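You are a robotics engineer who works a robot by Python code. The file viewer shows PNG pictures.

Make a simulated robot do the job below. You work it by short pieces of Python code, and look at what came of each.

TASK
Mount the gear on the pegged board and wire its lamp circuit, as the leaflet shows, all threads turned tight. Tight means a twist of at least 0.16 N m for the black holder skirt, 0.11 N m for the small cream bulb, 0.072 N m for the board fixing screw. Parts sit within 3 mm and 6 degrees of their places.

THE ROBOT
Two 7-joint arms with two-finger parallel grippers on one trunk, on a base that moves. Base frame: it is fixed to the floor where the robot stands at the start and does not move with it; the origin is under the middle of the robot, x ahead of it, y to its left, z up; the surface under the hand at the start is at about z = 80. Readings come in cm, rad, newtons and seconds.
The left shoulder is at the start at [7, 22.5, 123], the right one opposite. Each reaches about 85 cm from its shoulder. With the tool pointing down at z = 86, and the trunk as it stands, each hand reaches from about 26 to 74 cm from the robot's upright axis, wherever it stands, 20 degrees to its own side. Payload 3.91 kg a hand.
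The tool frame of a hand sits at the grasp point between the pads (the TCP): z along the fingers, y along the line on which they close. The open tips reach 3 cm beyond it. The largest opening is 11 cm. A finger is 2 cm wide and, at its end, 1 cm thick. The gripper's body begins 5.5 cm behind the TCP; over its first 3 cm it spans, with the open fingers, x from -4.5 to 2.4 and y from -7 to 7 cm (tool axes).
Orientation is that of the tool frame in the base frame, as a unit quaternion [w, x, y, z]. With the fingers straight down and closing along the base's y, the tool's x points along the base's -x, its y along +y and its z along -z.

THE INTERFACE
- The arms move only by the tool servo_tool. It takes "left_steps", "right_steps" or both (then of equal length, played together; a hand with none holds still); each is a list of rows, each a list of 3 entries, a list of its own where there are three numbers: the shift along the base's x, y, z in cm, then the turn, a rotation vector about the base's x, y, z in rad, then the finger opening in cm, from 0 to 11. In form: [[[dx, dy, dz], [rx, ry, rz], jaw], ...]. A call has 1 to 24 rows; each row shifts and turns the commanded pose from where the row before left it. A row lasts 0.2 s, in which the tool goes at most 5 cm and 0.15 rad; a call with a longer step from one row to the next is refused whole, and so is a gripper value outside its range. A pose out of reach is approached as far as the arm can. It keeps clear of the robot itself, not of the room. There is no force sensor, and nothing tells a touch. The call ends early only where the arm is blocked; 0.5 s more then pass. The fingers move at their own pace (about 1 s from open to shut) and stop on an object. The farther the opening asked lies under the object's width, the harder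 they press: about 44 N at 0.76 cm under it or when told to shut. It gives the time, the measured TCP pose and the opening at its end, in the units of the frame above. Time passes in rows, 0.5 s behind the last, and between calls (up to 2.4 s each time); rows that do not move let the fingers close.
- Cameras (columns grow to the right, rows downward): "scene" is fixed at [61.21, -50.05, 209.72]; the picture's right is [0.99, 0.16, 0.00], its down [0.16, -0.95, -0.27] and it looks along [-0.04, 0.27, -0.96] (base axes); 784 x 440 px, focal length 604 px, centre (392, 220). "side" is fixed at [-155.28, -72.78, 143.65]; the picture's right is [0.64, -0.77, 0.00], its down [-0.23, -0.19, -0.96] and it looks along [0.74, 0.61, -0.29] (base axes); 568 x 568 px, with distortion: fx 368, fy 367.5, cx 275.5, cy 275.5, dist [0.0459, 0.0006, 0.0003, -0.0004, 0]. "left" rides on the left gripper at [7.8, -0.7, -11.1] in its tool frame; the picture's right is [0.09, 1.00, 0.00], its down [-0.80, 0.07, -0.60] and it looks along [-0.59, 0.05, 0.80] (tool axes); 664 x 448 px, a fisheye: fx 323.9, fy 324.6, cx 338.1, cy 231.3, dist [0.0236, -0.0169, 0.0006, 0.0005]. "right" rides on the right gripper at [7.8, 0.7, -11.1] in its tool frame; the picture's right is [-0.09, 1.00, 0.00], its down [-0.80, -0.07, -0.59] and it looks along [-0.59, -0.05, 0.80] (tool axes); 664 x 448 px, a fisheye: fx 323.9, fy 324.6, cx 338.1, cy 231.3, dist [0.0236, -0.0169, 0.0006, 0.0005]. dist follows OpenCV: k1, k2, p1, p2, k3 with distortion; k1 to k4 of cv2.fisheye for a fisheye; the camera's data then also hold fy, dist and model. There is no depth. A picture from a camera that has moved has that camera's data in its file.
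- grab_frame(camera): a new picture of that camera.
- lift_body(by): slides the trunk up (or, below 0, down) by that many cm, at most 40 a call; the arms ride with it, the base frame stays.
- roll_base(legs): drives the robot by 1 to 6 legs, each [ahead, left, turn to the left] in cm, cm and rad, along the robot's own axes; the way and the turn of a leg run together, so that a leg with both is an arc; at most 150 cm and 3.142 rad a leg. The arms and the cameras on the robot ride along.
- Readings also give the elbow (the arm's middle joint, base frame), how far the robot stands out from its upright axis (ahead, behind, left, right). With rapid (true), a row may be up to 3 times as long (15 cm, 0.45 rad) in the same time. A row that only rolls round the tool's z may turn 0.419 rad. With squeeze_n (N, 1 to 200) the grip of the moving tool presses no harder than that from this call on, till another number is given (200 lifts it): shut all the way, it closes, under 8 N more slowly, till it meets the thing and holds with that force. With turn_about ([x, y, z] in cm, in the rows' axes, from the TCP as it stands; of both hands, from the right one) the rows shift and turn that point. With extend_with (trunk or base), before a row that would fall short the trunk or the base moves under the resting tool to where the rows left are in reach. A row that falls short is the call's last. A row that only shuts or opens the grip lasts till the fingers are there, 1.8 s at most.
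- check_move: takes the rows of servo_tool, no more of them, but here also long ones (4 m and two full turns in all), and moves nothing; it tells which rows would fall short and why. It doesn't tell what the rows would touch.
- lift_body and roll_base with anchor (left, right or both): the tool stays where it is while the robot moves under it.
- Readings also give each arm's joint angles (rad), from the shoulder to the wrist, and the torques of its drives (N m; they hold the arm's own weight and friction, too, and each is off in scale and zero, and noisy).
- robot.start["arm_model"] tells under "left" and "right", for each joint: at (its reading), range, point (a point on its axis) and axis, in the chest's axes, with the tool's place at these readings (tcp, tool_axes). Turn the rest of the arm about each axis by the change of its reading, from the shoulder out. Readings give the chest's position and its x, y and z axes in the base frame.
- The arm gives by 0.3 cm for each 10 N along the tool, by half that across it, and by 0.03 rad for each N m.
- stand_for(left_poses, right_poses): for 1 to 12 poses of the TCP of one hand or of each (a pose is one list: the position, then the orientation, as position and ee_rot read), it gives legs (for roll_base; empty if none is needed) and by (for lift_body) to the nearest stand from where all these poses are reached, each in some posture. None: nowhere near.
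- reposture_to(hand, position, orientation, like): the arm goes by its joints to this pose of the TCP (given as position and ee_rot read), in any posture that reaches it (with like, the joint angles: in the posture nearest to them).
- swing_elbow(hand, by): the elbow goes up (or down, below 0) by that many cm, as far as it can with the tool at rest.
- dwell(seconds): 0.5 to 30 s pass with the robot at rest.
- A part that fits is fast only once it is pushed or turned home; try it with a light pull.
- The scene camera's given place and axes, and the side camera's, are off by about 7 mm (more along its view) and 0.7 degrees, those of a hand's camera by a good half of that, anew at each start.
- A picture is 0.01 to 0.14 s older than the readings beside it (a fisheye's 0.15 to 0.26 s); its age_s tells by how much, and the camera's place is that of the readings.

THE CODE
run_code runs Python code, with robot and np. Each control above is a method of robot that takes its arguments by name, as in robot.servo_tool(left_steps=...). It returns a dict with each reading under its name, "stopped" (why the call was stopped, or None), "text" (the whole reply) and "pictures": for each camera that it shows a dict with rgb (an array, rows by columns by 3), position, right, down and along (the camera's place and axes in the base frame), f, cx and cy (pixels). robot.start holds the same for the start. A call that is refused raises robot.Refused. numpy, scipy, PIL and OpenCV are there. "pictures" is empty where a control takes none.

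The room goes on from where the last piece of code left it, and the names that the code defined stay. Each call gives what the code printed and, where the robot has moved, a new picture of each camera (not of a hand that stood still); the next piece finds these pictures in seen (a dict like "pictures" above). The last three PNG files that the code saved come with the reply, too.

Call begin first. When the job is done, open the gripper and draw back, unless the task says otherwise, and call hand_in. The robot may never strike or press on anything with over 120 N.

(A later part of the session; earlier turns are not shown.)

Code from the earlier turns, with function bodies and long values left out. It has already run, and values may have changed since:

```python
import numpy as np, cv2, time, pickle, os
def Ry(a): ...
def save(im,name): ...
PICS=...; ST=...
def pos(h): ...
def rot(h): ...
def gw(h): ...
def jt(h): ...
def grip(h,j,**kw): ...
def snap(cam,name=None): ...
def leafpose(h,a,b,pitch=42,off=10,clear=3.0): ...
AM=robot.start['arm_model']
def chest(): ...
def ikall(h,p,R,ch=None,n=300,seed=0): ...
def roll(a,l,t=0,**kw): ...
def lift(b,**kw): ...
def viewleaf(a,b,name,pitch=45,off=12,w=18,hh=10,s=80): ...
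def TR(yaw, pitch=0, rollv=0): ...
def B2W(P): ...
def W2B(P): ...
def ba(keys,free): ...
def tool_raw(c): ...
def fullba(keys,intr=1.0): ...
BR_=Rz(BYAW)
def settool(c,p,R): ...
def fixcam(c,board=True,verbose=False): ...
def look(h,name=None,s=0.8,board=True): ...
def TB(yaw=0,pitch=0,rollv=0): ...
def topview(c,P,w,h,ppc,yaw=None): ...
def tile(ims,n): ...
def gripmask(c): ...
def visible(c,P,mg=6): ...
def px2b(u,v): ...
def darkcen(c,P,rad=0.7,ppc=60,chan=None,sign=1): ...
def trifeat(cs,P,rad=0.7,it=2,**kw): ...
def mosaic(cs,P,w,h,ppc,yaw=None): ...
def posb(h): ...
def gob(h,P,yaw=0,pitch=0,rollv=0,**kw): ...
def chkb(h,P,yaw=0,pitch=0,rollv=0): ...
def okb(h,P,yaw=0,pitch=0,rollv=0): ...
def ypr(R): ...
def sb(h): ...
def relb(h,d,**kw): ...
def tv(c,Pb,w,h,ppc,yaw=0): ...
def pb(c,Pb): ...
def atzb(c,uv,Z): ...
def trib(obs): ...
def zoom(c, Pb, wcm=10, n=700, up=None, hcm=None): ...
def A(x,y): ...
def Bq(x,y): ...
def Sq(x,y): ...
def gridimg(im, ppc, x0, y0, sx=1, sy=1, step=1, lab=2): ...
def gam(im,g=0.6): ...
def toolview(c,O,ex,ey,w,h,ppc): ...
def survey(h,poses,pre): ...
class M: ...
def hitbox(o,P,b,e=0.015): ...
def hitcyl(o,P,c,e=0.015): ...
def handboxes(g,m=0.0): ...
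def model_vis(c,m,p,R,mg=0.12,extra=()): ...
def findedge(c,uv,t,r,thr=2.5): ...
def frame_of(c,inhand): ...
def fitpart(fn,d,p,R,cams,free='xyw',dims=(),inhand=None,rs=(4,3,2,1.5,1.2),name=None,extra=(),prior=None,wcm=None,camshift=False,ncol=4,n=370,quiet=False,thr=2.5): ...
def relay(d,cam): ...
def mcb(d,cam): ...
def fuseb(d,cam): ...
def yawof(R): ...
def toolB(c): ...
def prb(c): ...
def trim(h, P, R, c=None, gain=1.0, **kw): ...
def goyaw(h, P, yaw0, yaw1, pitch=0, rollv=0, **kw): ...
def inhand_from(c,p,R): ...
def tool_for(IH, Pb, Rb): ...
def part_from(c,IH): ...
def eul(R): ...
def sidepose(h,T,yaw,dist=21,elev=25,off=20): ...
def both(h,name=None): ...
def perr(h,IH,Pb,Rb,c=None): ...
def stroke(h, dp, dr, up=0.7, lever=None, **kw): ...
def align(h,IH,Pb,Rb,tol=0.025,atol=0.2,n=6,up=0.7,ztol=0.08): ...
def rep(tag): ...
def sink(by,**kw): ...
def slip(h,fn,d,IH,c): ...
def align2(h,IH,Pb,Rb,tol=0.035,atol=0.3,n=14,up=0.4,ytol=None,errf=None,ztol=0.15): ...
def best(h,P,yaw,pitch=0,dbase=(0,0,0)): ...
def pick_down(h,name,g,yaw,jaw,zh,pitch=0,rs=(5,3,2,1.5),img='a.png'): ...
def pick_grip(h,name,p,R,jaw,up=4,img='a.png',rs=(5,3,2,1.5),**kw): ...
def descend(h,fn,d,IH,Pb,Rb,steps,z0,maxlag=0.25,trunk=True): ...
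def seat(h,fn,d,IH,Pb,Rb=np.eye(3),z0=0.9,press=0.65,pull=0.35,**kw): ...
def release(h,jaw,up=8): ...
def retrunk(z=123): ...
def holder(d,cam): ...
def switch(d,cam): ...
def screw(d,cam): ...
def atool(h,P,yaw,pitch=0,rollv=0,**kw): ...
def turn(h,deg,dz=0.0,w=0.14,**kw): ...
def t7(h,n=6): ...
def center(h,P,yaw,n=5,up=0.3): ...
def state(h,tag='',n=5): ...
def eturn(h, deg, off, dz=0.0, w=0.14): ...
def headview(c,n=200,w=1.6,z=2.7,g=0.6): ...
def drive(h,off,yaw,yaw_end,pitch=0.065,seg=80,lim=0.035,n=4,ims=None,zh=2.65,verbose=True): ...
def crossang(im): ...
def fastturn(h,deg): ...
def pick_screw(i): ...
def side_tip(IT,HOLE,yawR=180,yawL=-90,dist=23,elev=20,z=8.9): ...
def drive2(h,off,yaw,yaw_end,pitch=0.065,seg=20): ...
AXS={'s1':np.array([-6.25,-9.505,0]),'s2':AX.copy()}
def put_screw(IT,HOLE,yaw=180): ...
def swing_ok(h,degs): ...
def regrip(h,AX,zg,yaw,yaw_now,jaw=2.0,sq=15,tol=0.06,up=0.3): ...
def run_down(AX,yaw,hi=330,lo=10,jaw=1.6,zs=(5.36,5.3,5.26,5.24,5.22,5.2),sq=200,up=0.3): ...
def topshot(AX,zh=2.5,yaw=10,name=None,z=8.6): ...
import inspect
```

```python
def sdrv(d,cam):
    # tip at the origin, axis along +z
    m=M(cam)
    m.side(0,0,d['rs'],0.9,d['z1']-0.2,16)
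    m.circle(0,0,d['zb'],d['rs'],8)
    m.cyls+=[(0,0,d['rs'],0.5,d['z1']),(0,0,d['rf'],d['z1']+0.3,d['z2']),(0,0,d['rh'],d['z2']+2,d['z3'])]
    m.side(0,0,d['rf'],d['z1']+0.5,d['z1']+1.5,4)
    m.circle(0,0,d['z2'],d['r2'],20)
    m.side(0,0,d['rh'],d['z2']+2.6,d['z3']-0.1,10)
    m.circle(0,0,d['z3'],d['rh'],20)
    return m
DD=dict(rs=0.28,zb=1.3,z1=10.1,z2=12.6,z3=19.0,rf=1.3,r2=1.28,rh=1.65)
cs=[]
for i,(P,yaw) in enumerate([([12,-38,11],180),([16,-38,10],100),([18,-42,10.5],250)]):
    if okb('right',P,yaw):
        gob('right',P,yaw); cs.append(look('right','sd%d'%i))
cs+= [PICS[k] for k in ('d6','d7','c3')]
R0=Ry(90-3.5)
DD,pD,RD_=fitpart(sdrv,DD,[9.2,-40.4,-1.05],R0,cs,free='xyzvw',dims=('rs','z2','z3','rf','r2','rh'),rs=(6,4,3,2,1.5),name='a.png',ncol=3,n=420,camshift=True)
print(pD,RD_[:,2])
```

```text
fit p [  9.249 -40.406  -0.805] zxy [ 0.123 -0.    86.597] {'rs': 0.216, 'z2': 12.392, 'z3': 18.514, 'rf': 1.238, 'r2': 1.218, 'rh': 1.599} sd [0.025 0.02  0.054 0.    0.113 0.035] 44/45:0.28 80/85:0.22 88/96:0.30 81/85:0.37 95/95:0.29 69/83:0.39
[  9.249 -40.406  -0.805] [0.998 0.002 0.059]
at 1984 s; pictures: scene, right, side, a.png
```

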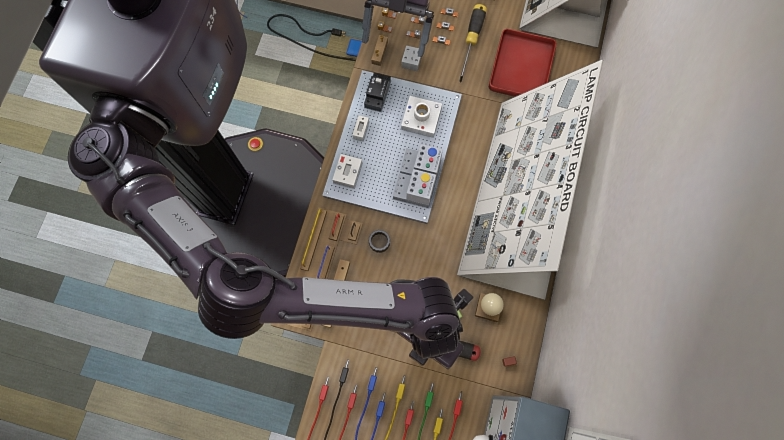

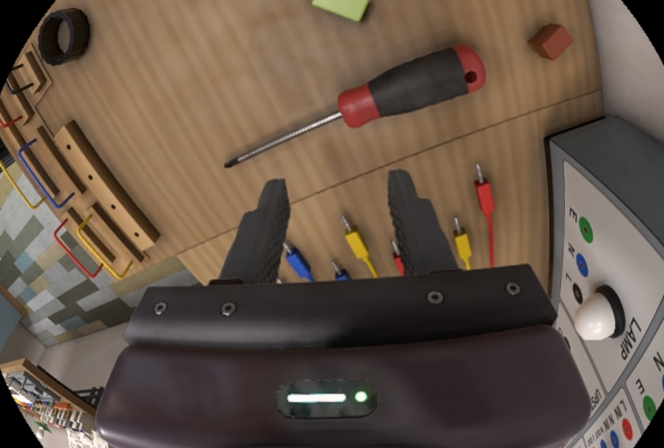

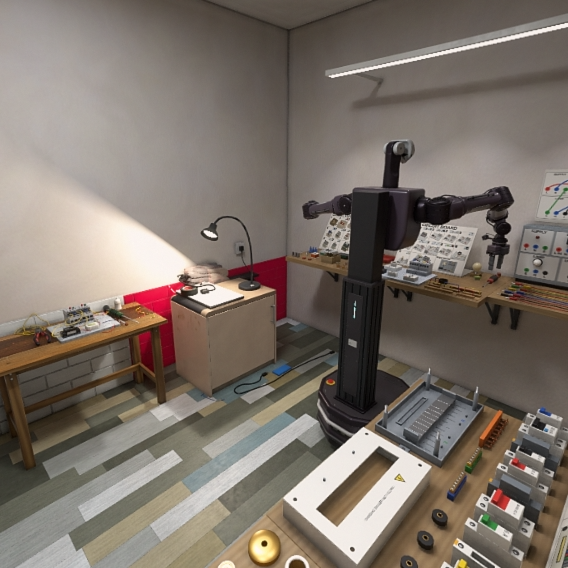

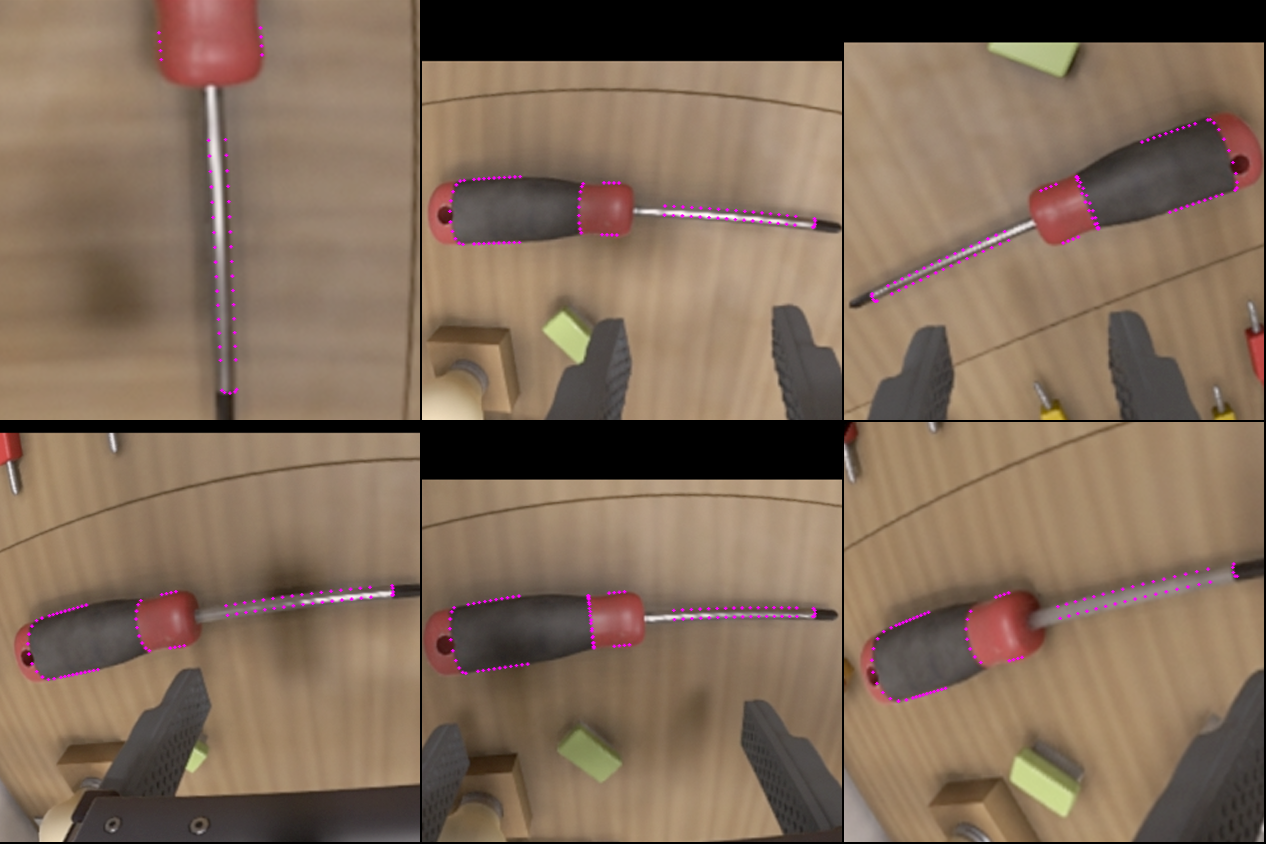

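```python
DD['rs']=0.25
SD0=(pD.copy(),RD_.copy())
ax=RD_[:,2]; G=pD+11.2*ax; Rg=BR_.T@TB(180,3.4); print(Rg)
Pg=G-2.0*Rg[:,2]; print(Pg)
gob('right',[Pg[0],Pg[1],10.5],180,3.4,jaw=4.5)
gob('right',[Pg[0]-0.15,Pg[1],4.6],180,3.4,v=1.5); c=look('right'); prb(c)
_,p1,R1=fitpart(sdrv,DD,pD,RD_,[c],free='xy',rs=(4,3,2),name='a.png',n=420)
e=Pg-toolB(c)[0]; relb('right',[e[0],e[1],0]); relb('right',[0,0,e[2]],v=0.8); c=look('right'); prb(c)
_,p1,R1=fitpart(sdrv,DD,pD,RD_,[c],free='xy',rs=(4,3,2),name='b.png',n=420)
```

```text
[[ 0.998 -0.     0.059]
 [-0.    -1.    -0.   ]
 [ 0.059  0.    -0.998]]
[ 20.311 -40.382   1.856]
right tool [ 20.095 -40.372   4.583] ypr [-179.782    3.562    0.342] gw 4.51 dots 0
fit p [  9.302 -40.4    -0.805] zxy [ 0.123 -0.    86.597] {} sd [0.011 0.007 0.    0.    0.    0.   ] 75/90:0.40
right tool [ 20.627 -40.358   1.717] ypr [-179.742    3.423    0.375] gw 4.51 dots 0
fit p [  9.375 -40.409  -0.805] zxy [ 0.123 -0.    86.597] {} sd [0.009 0.007 0.    0.    0.    0.   ] 56/76:0.50
at 1992 s; pictures: scene, right, side, a.png, b.png
```

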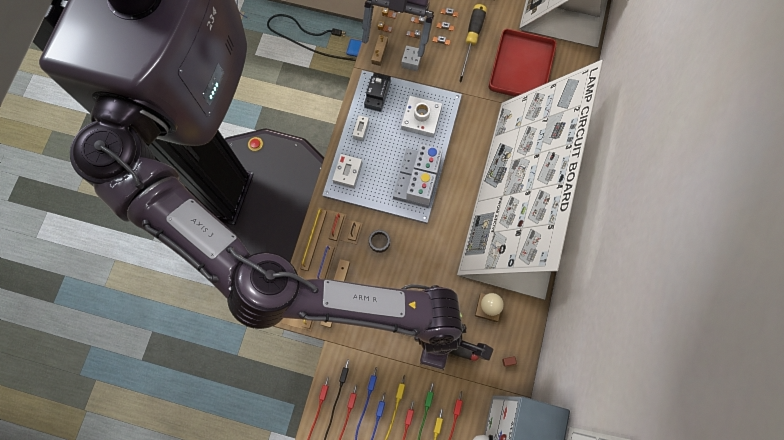

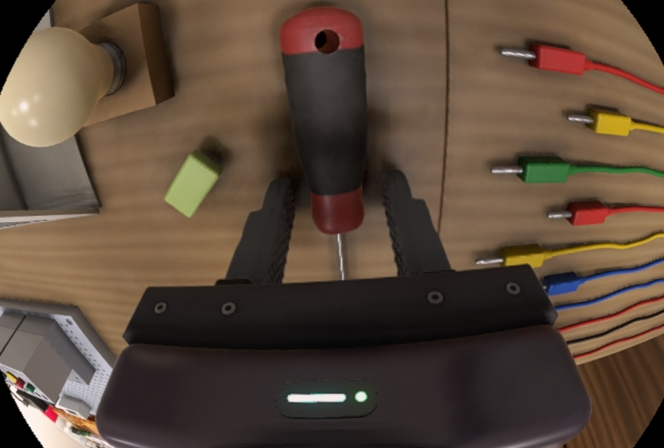

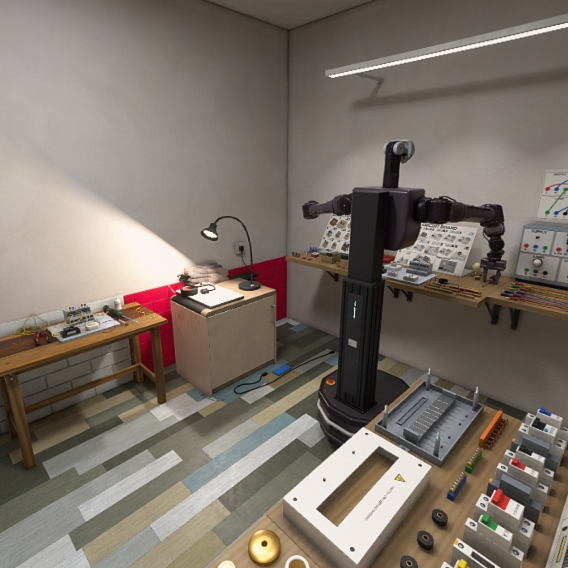

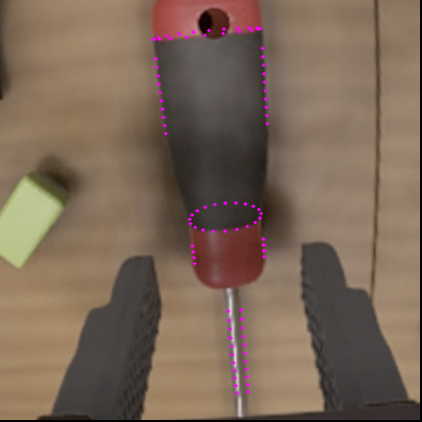

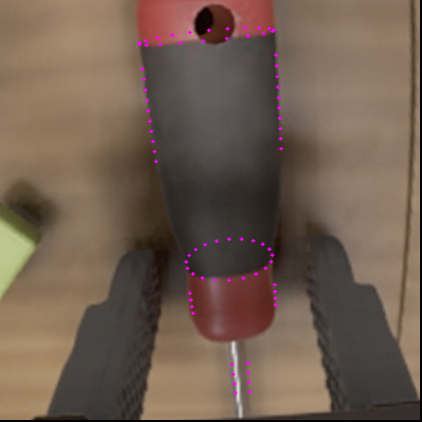

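```python
def sdrv(d,cam):
    m=M(cam)
    m.side(0,0,d['rs'],0.9,d['z1']-0.4,16)
    m.circle(0,0,d['zb'],d['rs'],8)
    m.cyls+=[(0,0,d['rs'],0.5,d['z1']),(0,0,d['rf']-0.03,d['z1']+0.1,d['z2']),(0,0,d['r2'],d['z2']-1,d['z2']+1),(0,0,1.4,d['z2']+1,d['z2']+2),(0,0,d['rh'],d['z2']+2,d['z3']+0.8)]
    m.side(0,0,d['rf'],d['z1']+0.5,d['z1']+1.2,4)
    m.circle(0,0,d['z2'],d['r2'],24)
    m.side(0,0,d['rh'],d['z2']+3,d['z3']-0.1,10)
    m.circle(0,0,d['z3'],d['rh'],24)
    return m
sink(0.15); grip('right',0.0,squeeze_n=200); c=look('right'); prb(c)
_,p1,R1=fitpart(sdrv,DD,pD,RD_,[c],free='xyw',rs=(4,3,2))
IHR=inhand_from(c,p1,R1); PICKPOSE=toolB(c); print(IHR[0],IHR[1][:,2])
relb('right',[0,0,3],v=0.8); c=look('right')
_,ip,iR=fitpart(sdrv,DD,IHR[0],IHR[1],[c],free='xyzvw',inhand='right',rs=(4,3,2),name='a.png',n=420,prior=[.3,.3,.5,2,2,2])
print(ip,iR[:,2],gw('right'))
```

```text
right tool [ 20.555 -40.346   1.954] ypr [-179.755    3.449    0.307] gw 2.62 dots 0
fit p [  9.242 -40.421  -0.805] zxy [ 0.08  -0.    86.597] {} sd [0.01  0.038 0.    0.    0.    0.134] 53/55:0.38
[-11.459   0.012   2.074] [1.    0.003 0.001]
fit p [-11.453   0.004   2.219] zxy  {} sd [0.019 0.03  0.136 0.    0.546 0.108] 53/55:0.33
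[-11.453   0.004   2.219] [ 1.     0.004 -0.009] 2.62
at 1996 s; pictures: scene, right, side, a.png
```

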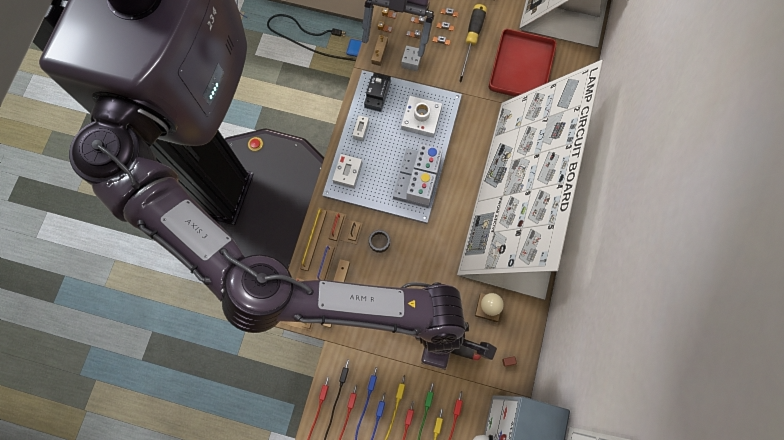

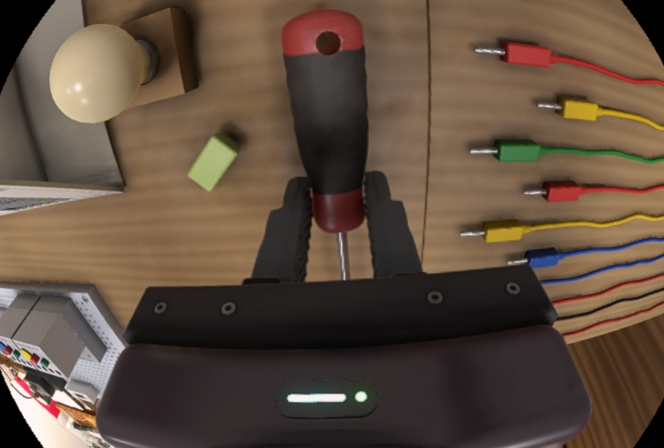

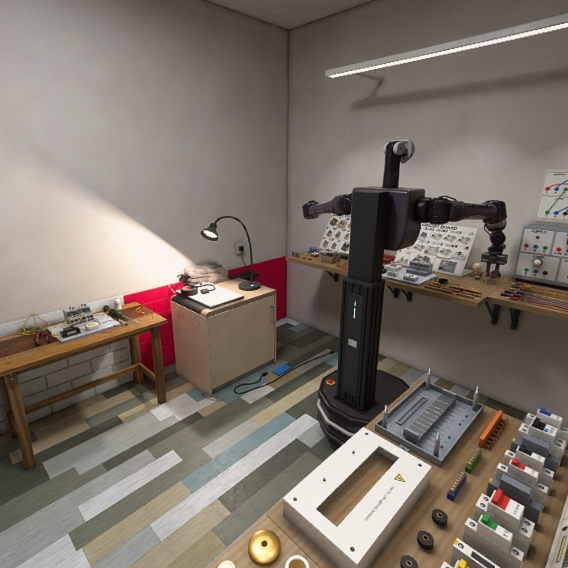

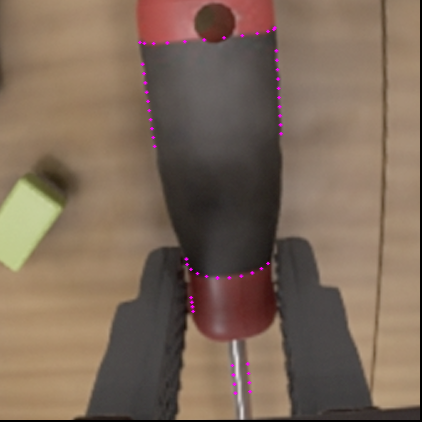

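```python
IHR=(np.array([-11.455,0.005,2.12]),IHR[1])
relb('right',[0,0,9],v=1.5); gob('right',[13,-30,15],180,3.4,v=2)
HO=np.array([11.,-25,3.0])
for dl in (0,15,30,45):
    Rb=BR_.T@TB(180+dl,90); P=HO-Rb@IHR[0]
    print(dl,P,Rb[:,0],Rb[:,2]); print(chkb('right',P,180+dl,90)[:400])
    print([(np.round(q,2),m,np.round(W2B(e))) for q,m,e in ikall('right',B2W(P),TB(180+dl,90))[:3]])
sb('right')
print(chkb('left',HO+[0,0,17.5],-150)[:300]); print(chkb('left',HO+[0,0,27],-150)[:300])
print(AM['right']['range'])
```

```text
0 [  8.88  -24.995  14.455] [ 0. -0.  1.] [ 1. -0. -0.]
every row is in reach
[(array([ 0.01,  0.68, -0.91,  1.99,  0.94, -0.27, -2.8 ]), 0.52, array([-34., -48.,  18.])), (array([-0.37,  0.15, -0.31,  2.04,  0.33, -0.07,  3.14]), 0.47, array([-45., -34.,  14.])), (array([ 0.51,  0.83, -1.52,  1.95,  1.28, -0.46, -2.63]), 0.18, array([-25., -51.,  23.]))]
15 [  8.951 -25.544  14.455] [0. 0. 1.] [ 0.966  0.259 -0.   ]
every row is in reach
[(array([ 0.48,  1.04, -1.44,  1.99,  0.94, -0.25, -2.37]), 0.52, array([-28., -55.,  27.])), (array([-0.03,  0.89, -0.79,  2.02,  0.64, -0.13, -2.54]), 0.49, array([-35., -53.,  22.])), (array([-0.4 ,  0.09,  0.  ,  2.04, -0.23, -0.05, -3.04]), 0.47, array([-45., -33.,  14.]))]
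30 [  9.162 -26.056  14.455] [0. 0. 1.] [ 0.866  0.5   -0.   ]
every row is in reach
[(array([ 0.91,  1.16, -1.87,  1.93,  0.85, -0.04, -2.09]), 0.59, array([-25., -57.,  33.])), (array([ 0.4 ,  1.16, -1.25,  1.95,  0.64,  0.03, -2.21]), 0.56, array([-30., -57.,  30.])), (array([-0.29,  0.17,  0.17,  1.95, -0.63,  0.04, -2.9 ]), 0.56, array([-42., -36.,  14.]))]
45 [  9.497 -26.496  14.455] [0. 0. 1.] [ 0.707  0.707 -0.   ]
every row is in reach
[(array([-0.17,  0.45,  0.11,  1.81, -0.75,  0.26, -2.75]), 0.71, array([-38., -44.,  15.])), (array([ 0.98,  1.2 , -1.86,  1.82,  0.68,  0.28, -1.97]), 0.7, array([-25., -58.,  35.])), (array([ 0.49,  1.2 , -1.24,  1.84,  0.45,  0.34, -2.09]), 0.68, array([-29., -58.,  32.]))]
right B [ 13.038 -30.031  14.995] yaw,pitch,roll [-179.654    3.212   -0.046] gw 2.62 q [ 1.829  0.642 -1.991  1.499 -1.279  0.18  -0.731] t 1999.6
left hand would fall short: row 1 (row 1: the arm would meet the other arm; short by 4.7 cm and 0.122 rad; no clear posture reaches the last pose from here; it does with the base 10.0 cm ahead and 0.0 to the left; with extend_with the robot looks for a place from which the rows are in reach)
left hand would fall short: row 1 (row 1: the arm would meet the other arm; short by 6.0 cm and 0.157 rad; no clear posture reaches the last pose from here; it does with the base 0.0 cm ahead and -10.0 to the left; with extend_with the robot looks for a place from which the rows are in reach)
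[[-1.15192, 2.96706], [-0.40143, 2.56563], [-2.56563, 2.56563], [0.03491, 2.51327], [-1.46608, 1.46608], [-2.00713, 2.00713], [-3.00197, 3.00197]]
at 2000 s; pictures: scene, right, side
```

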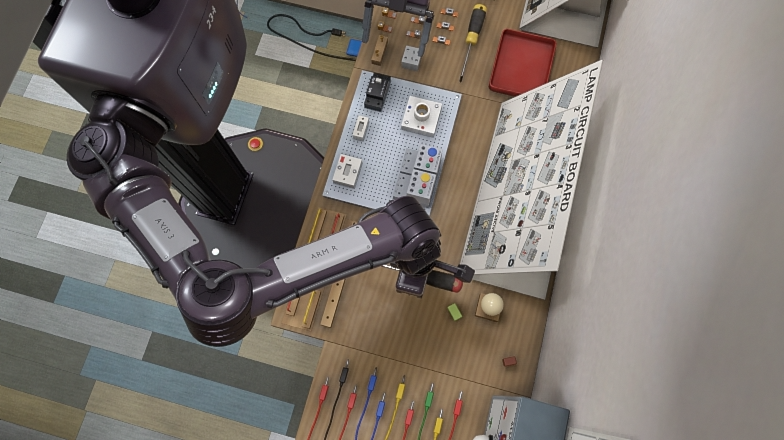

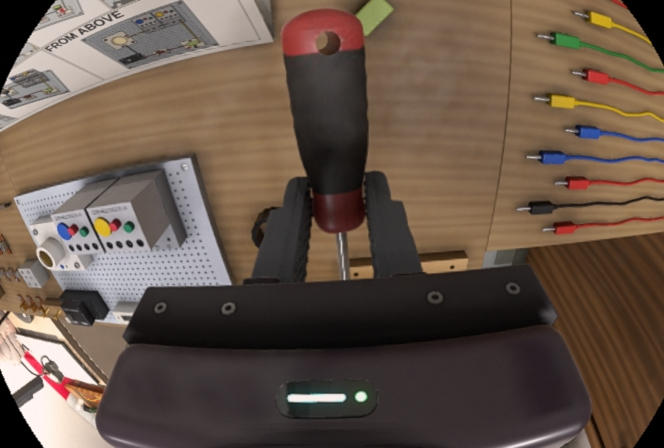

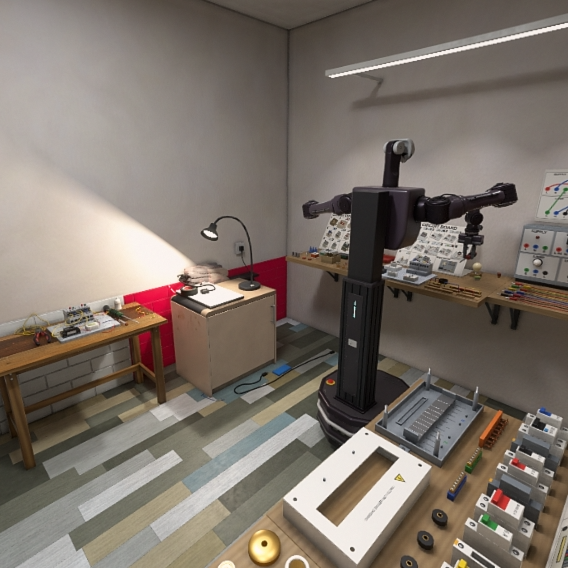

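```python
for P,yw,pt in (([11,-28,15.5],195,30),([10,-27,15.5],205,60),([9.16,-26.06,14.5],210,90)):
    if not okb('right',P,yw,pt): break
    gob('right',P,yw,pt,v=2,w=0.1); print(posb('right'),jt('right'),W2B(ST['right_elbow']) if 'right_elbow' in ST else [k for k in ST if 'elbow' in k])
c=look('right'); _,ip,iR=fitpart(sdrv,DD,IHR[0],IHR[1],[c],free='xyzvw',inhand='right',rs=(4,3,2),prior=[.3,.3,.5,2,2,2]); print(iR[:,2],gw('right'))
print(chkb('left',HO+[0,0,17.5],-150)[:300]); print(chkb('left',HO+[0,0,27],-150)[:300])
```

```text
[ 10.794 -28.038  15.395] [ 1.843  0.969 -2.023  1.995 -0.895 -0.295 -0.885] [-17.833 -54.409  46.515]
[ 10.125 -27.043  15.685] [ 1.607  1.269 -2.162  2.161  0.037 -0.463 -1.655] [-24.966 -58.919  41.675]
[  9.175 -25.867  14.295] [ 1.15   1.107 -2.176  1.927  0.976 -0.106 -2.056] [-22.748 -56.893  34.875]
fit p [-11.46   -0.007   2.186] zxy  {} sd [0.019 0.034 0.137 0.    0.576 0.123] 51/55:0.37
[ 1.     0.004 -0.002] 2.62
left hand would fall short: row 1 (row 1: the arm can't take that pose from this posture; short by 3.7 cm and 0.105 rad; no clear posture reaches the last pose from here; it does with the base 10.0 cm ahead and 0.0 to the left; it does with the tool turned by [-0.087, -0.244, 0.0] rad about the base
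left hand would fall short: row 1 (row 1: the arm would meet the robot's body; short by 5.0 cm and 0.14 rad; no clear posture reaches the last pose from here; it does with the base 0.0 cm ahead and -10.0 to the left; it does with the tool turned by [-0.244, -0.105, 0.0] rad about the base axes; with
at 2006 s; pictures: scene, right, side
```

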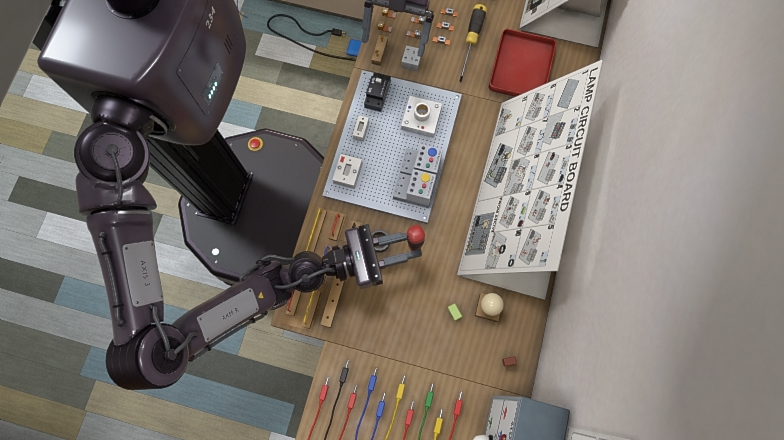

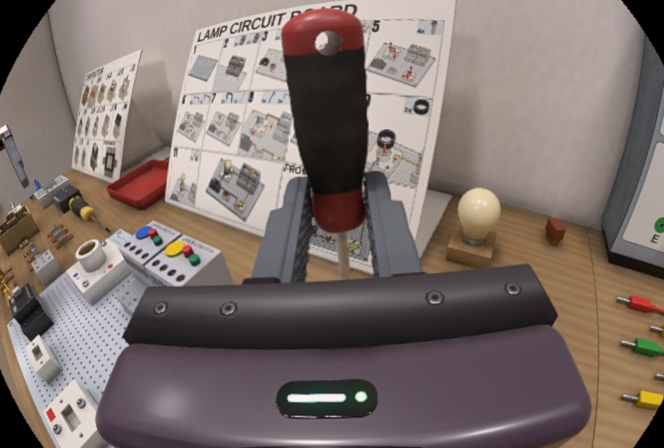

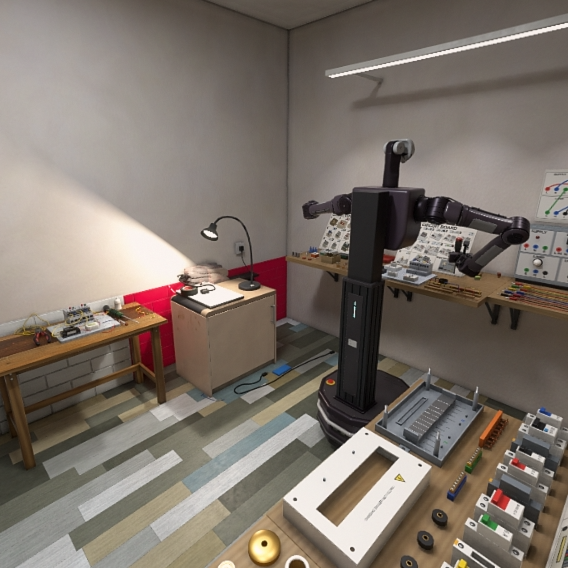

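```python
print(AXS)
c0,C0=chest(); print(c0,W2B(c0))
tg=[HO+[0,0,17.5],HO+[0,0,26]]+[np.array([a[0],a[1],20.]) for a in AXS.values()]
for dz in (0,10,16,22):
  for dy in (0,-8):
    for dx in (0,4):
        ch=(c0+BR_@[dx,dy,dz],C0); out=[]
        for P in tg:
            s=[o for o in ikall('left',B2W(P),TB(-150),ch,n=100) if o[0][0]<0.5 ]
            out.append(max([o[1] for o in s]) if s else -1)
        s=ikall('right',pos('right'),rot('right'),ch,n=100)
        print(dz,dy,dx,out,s[0][1] if s else -1)
print(AM['left']['range'])
```

```text
{'s1': array([-6.25 , -9.505,  0.   ]), 's2': array([-9.733, -9.491,  0.   ]), 'h1': array([ 7.28, 10.41,  0.  ]), 'h2': array([1.69, 4.81, 0.  ])}
[  9.54  -1.33 123.46] [-41.952  -8.224  42.065]
0 0 0 [-1, -1, -1, -1, 0.04, 0.02] 0.58
0 0 4 [-1, -1, -1, -1, 0.08, 0.07] 0.48
0 -8 0 [-1, -1, -1, -1, 0.14, 0.18] 0.58
0 -8 4 [-1, -1, -1, -1, 0.26, 0.23] 0.48
10 0 0 [-1, -1, -1, -1, -1, -1] 0.87
10 0 4 [-1, -1, -1, -1, 0.02, -1] 0.78
10 -8 0 [-1, -1, -1, -1, 0.06, 0.08] 0.86
10 -8 4 [0.06, -1, -1, -1, 0.14, 0.13] 0.78
16 0 0 [-1, -1, 0.08, 0.07, 0.1, 0.07] 1.08
16 0 4 [-1, -1, 0.07, 0.07, 0.08, 0.07] 0.99
16 -8 0 [-1, -1, 0.07, 0.08, 0.1, 0.07] 0.96
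16 -8 4 [0.11, -1, 0.08, 0.1, 0.08, 0.06] 0.97
22 0 0 [-1, -1, 0.24, 0.24, 0.26, 0.24] 0.95
22 0 4 [-1, -1, 0.24, 0.24, 0.24, 0.24] 0.98
22 -8 0 [-1, -1, 0.24, 0.26, 0.26, 0.23] 0.83
22 -8 4 [0.11, 0.08, 0.26, 0.28, 0.24, 0.23] 0.88
[[-1.15192, 2.96706], [-0.40143, 2.56563], [-2.56563, 2.56563], [0.03491, 2.51327], [-1.46608, 1.46608], [-2.00713, 2.00713], [-3.00197, 3.00197]]
at 2006 s; pictures: none, as the robot has not moved
```

```python
for dz in (0,10,18):
  for dy in (0,-8,-14):
    for dx in (0,4):
        ch=(c0+BR_@[dx,dy,dz],C0); out=[]; q0=None
        for P in tg:
            s=ikall('left',B2W(P),TB(-150),ch,n=100)
            out.append(s[0][1] if s else -1)
            if q0 is None and s: q0=np.round(s[0][0],1)
        s=ikall('right',pos('right'),rot('right'),ch,n=100)
        print(dz,dy,dx,out,s[0][1] if s else -1,q0)
```

```text
0 0 0 [-1, -1, 0.45, 0.39, 0.12, 0.2] 0.58 [ 2.3  0.1 -2.1  2.  -0.8  0.5  0.9]
0 0 4 [-1, -1, 0.38, 0.29, 0.16, 0.31] 0.48 [ 2.3  0.1 -2.   2.1 -0.9  0.4  1. ]
0 -8 0 [0.09, 0.09, 0.33, 0.22, 0.14, 0.19] 0.58 [ 2.1 -0.3 -2.4  1.2 -0.8  0.9  0.6]
0 -8 4 [0.15, 0.16, 0.21, 0.12, 0.26, 0.24] 0.48 [ 2.2 -0.2 -2.3  1.3 -0.8  0.8  0.6]
0 -14 0 [0.16, 0.18, 0.25, 0.13, 0.26, 0.27] 0.61 [ 2.2 -0.1 -2.4  1.3 -0.8  0.8  0.5]
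0 -14 4 [0.24, 0.27, 0.12, 0.01, 0.29, 0.32] 0.52 [ 2.2 -0.1 -2.3  1.5 -0.8  0.7  0.6]
10 0 0 [-1, -1, 0.33, 0.37, 0.27, 0.25] 0.87 [ 2.1 -0.  -2.2  1.9 -0.8  0.2  0.8]
10 0 4 [-1, -1, 0.47, 0.39, 0.25, 0.23] 0.78 [ 1.9  0.1 -2.1  2.  -1.   0.1  0.9]
10 -8 0 [0.15, 0.1, 0.26, 0.3, 0.26, 0.24] 0.86 [ 1.6 -0.3 -2.   0.9 -1.3  0.3  0.1]
10 -8 4 [0.19, 0.15, 0.29, 0.2, 0.23, 0.2] 0.78 [ 1.7 -0.2 -1.9  1.1 -1.3  0.3  0.3]
10 -14 0 [0.23, 0.16, 0.2, 0.22, 0.25, 0.26] 0.89 [ 1.7 -0.  -2.   1.1 -1.2  0.3  0.1]
10 -14 4 [0.23, 0.23, 0.2, 0.13, 0.24, 0.24] 0.81 [ 1.7  0.  -2.   1.3 -1.2  0.2  0.3]
18 0 0 [-1, -1, 0.29, 0.29, 0.41, 0.37] 1.03 [ 1.5  0.1 -2.   1.7 -1.2 -0.1  0.5]
18 0 4 [-1, -1, 0.29, 0.33, 0.38, 0.38] 1.02 [ 1.5  0.1 -2.   1.9 -1.2 -0.2  0.7]
18 -8 0 [0.09, 0.15, 0.39, 0.36, 0.41, 0.38] 0.92 [ 1.3 -0.3 -1.7  0.5 -1.4 -0.1 -0.2]
18 -8 4 [0.21, 0.19, 0.35, 0.31, 0.4, 0.36] 0.94 [ 1.5 -0.2 -1.9  1.  -1.2  0.1  0.1]
18 -14 0 [0.32, 0.22, 0.36, 0.37, 0.41, 0.38] 0.83 [ 1.5 -0.1 -2.1  1.  -1.1  0.2  0.1]
18 -14 4 [0.32, 0.22, 0.37, 0.28, 0.4, 0.37] 0.85 [ 1.5 -0.  -2.   1.2 -1.1  0.1  0.2]
at 2006 s; pictures: none, as the robot has not moved
```

```python
lift(18,anchor='right'); roll(2,-12,anchor='right'); sb('right'); sb('left')
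print(chkb('left',HO+[0,0,27],-150)[:300]); print(chkb('left',[0,-8,32],-150)[:300])
```

```text
chest [9.54, -1.18, 141.36] None
base [9.73, -13.47, -0.119] stopped None
right B [  9.161 -26.21   14.245] yaw,pitch,roll [-150.426   90.013    0.334] gw 2.62 q [ 0.675  0.466 -2.068  1.206  1.204 -0.138 -2.032] t 2012.5
left B [-2.114  4.87  34.635] yaw,pitch,roll [-90.591 -40.365  -0.053] gw 10.99 q [ 0.161  1.353 -0.162  2.037 -1.316  0.421  0.553] t 2012.5
every row is in reach
every row is in reach
at 2012 s; pictures: scene, right, left, side
```

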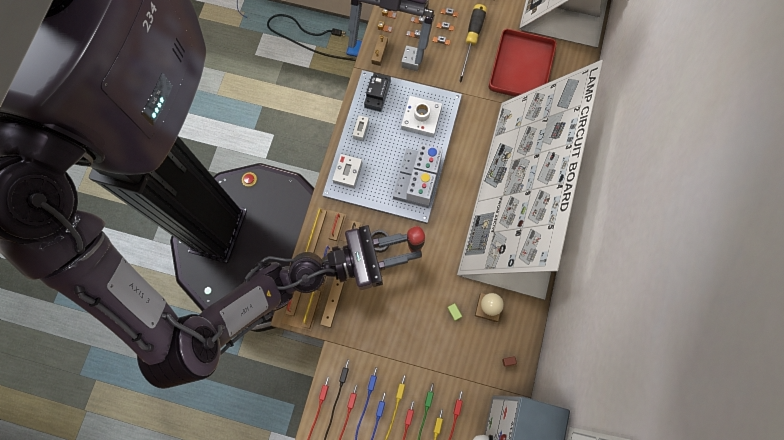

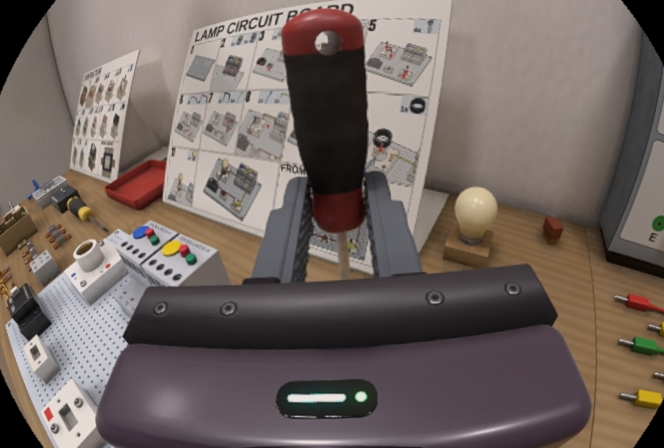

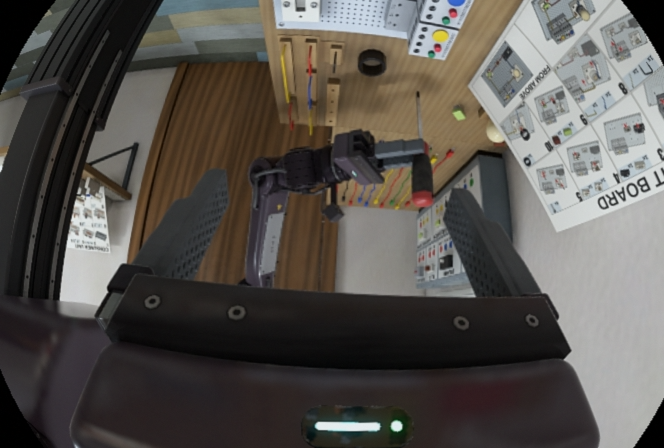

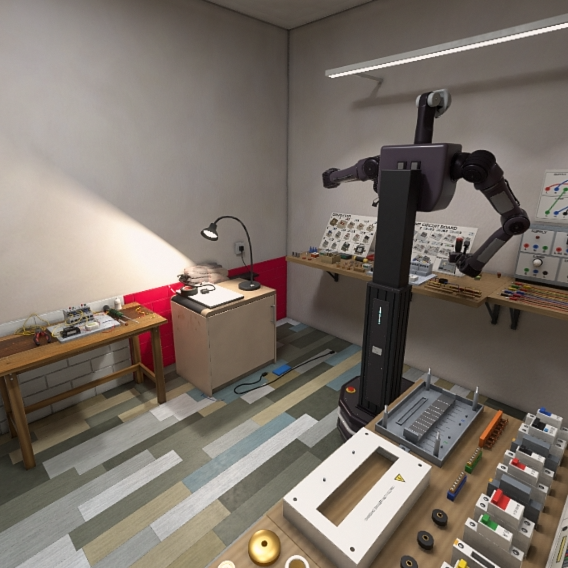

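```python
sp=sidepose('left',[11,-25,13],-70,27,25,off=14); print(sp)
if okb('left',*sp):
    gob('left',*sp); a,b=both('right','sdh')
    d1,ip,iR=fitpart(sdrv,DD,IHR[0],IHR[1],[a,b],free='xyzvw',inhand='right',rs=(4,3,2,1.5),name='a.png',n=500,camshift=False); print(iR[:,2],a['nd'],b['nd'])
    pp,pR=part_from(a,(ip,iR)); print(pp,pR[:,2])
```

```text
(array([  7.919, -14.189,  23.772]), -70, -51)
fit p [-11.466   0.008   2.235] zxy  {} sd [0.008 0.021 0.015 0.    0.077 0.077] 50/57:0.33 79/80:0.47
[1.    0.003 0.001] 25 0
[ 11.237 -25.199   2.813] [-0.002  0.002  1.   ]
at 2016 s; pictures: scene, right, left, side, a.png
```

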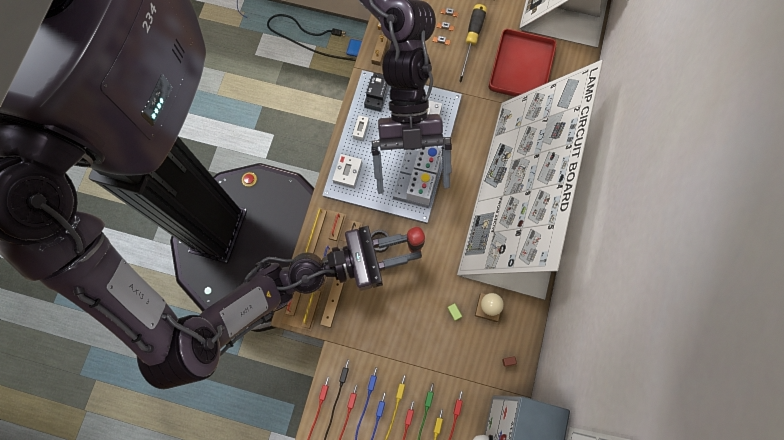

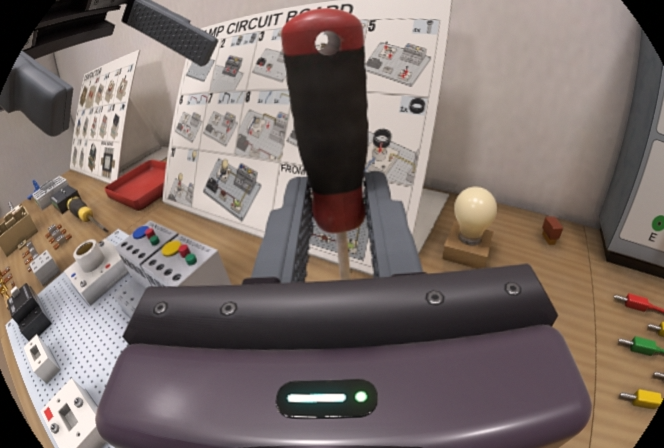

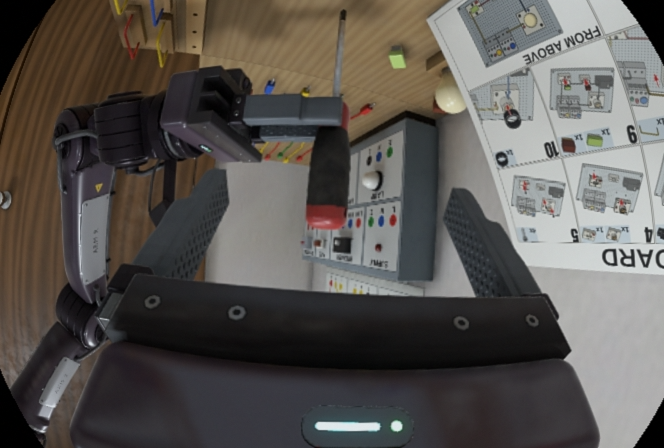

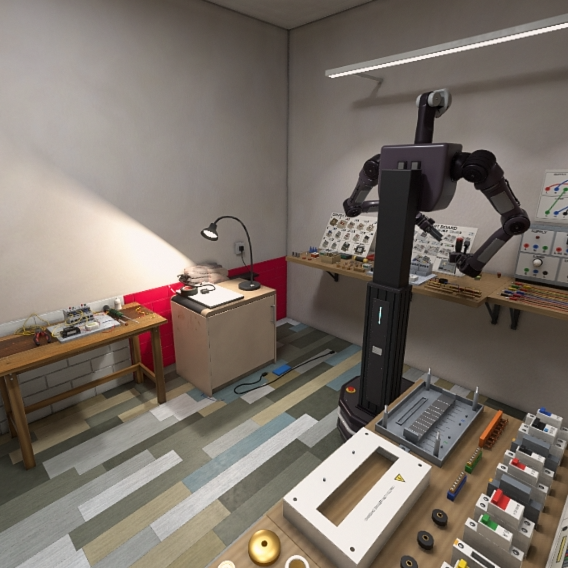

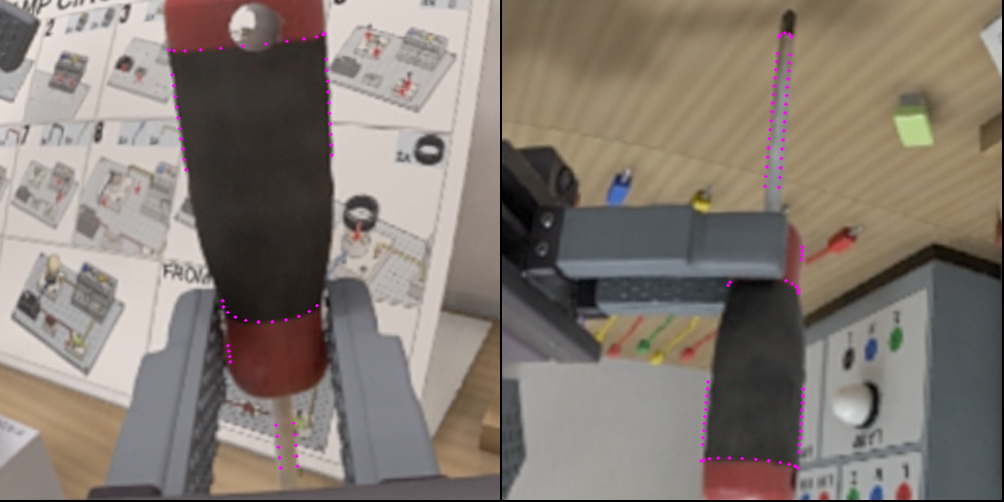

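```python
IHR=(ip,iR); TP=pp.copy()
gob('left',[6,-14,30],-100,-20); gob('left',[8,-18,30],-150,0,jaw=5.2)
gob('left',[TP[0],TP[1],27.3],-150,0,v=2); sb('left')
def hand_err(IH,zg,yaw=-150):
    a,b=both('right')
    # driver fitted in the left camera alone, and seen from the right hand
    pp,pR=part_from(a,IH); tp,tR=toolB(b)
    return pp+pR[:,2]*zg-tp,a,b
e,a,b=hand_err(IHR,17.5); print(e,a['nd'],b['nd'],ypr(b['R']))
pp,pR=part_from(a,IHR)
fitpart(sdrv,DD,pp,pR,[b],free='xy',rs=(4,3,2,1.5),name='a.png',n=500); print(pp)
```

```text
left B [ 11.011 -25.259  27.395] yaw,pitch,roll [-149.906    0.       0.   ] gw 5.18 q [ 1.693 -0.052 -1.993  1.196 -1.208  0.265  0.236] t 2022.4
[ 0.148  0.147 -7.159] 27 21 [-149.912    0.016    0.08 ]
fit p [ 11.2   -25.338   2.773] zxy [29.664 -0.058 -0.049] {} sd [0.013 0.012 0.    0.    0.    0.   ] 64/67:0.72
[ 11.25  -25.288   2.773]
at 2023 s; pictures: scene, right, left, side, a.png
```

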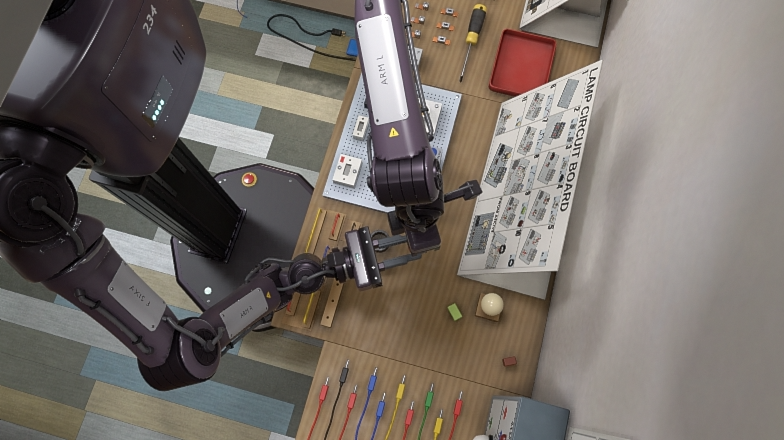

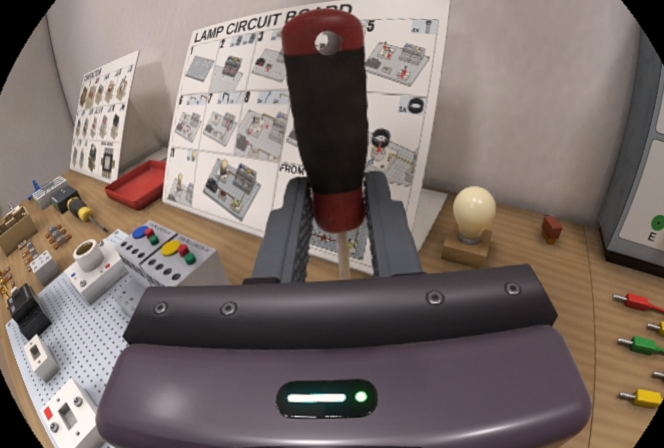

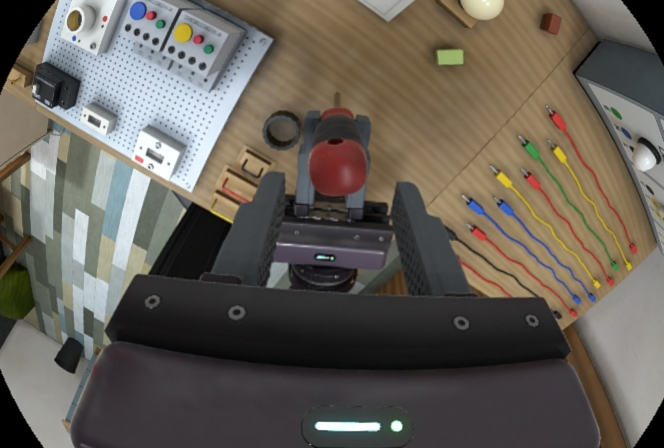

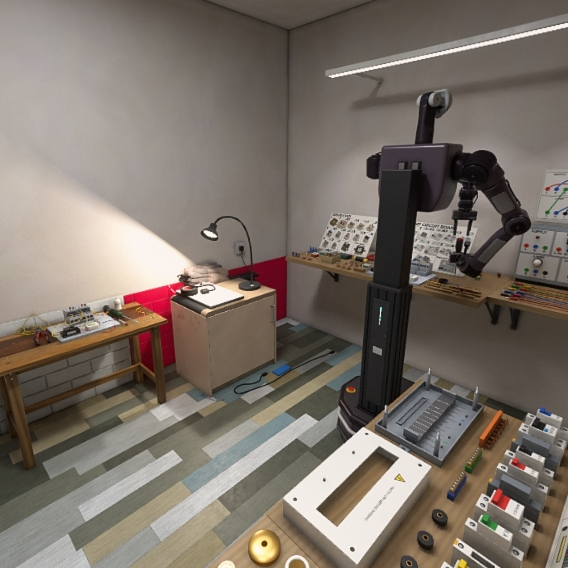

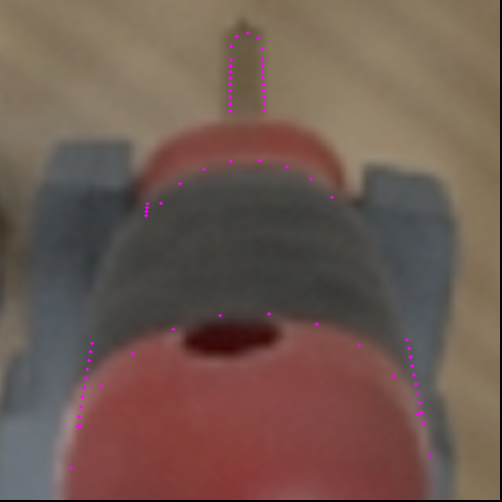

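```python
e,a,b=hand_err(IHR,16.9); relb('left',[e[0],e[1],0]); relb('left',[0,0,e[2]],v=1.2)
for i in range(8):
    e,a,b=hand_err(IHR,16.9); pp,pR=part_from(a,IHR); tl=np.degrees(np.cross(-toolB(b)[1][:,2],pR[:,2]))
    print(e,tl,a['nd'],b['nd'],ypr(b['R']))
    if np.linalg.norm(e[:2])<0.06 and abs(e[2])<0.2 and np.abs(tl).max()<0.3: break
    stroke('left',e*(1 if i==0 else 0.6),np.radians(tl)*0.7 if np.abs(tl).max()>0.2 else [0,0,0],0.4)
ihl=inhand_from(b,pp,pR); print(ihl[0],ihl[1][:,2])
fitpart(sdrv,DD,pp,pR,[b],free='xy',rs=(4,3,2,1.5),name='a.png',n=500); print(pp)
```

```text
[ 0.031 -0.095  0.091] [-0.025 -0.052 -0.   ] 29 144 [-149.903    0.071    0.037]
[-0.118 -0.095 -0.043] [-0.047 -0.091 -0.   ] 28 137 [-149.909    0.047    0.003]
[-0.024  0.012  0.033] [-0.071 -0.055 -0.   ] 29 150 [-149.935    0.044   -0.036]
[-0.011  0.004 16.867] [-0.    -0.002 -1.   ]
fit p [ 11.357 -25.188   2.774] zxy [29.669 -0.053 -0.056] {} sd [0.019 0.014 0.    0.    0.    0.   ] 61/75:0.49
[ 11.253 -25.28    2.774]
at 2032 s; pictures: scene, left, side, a.png
```

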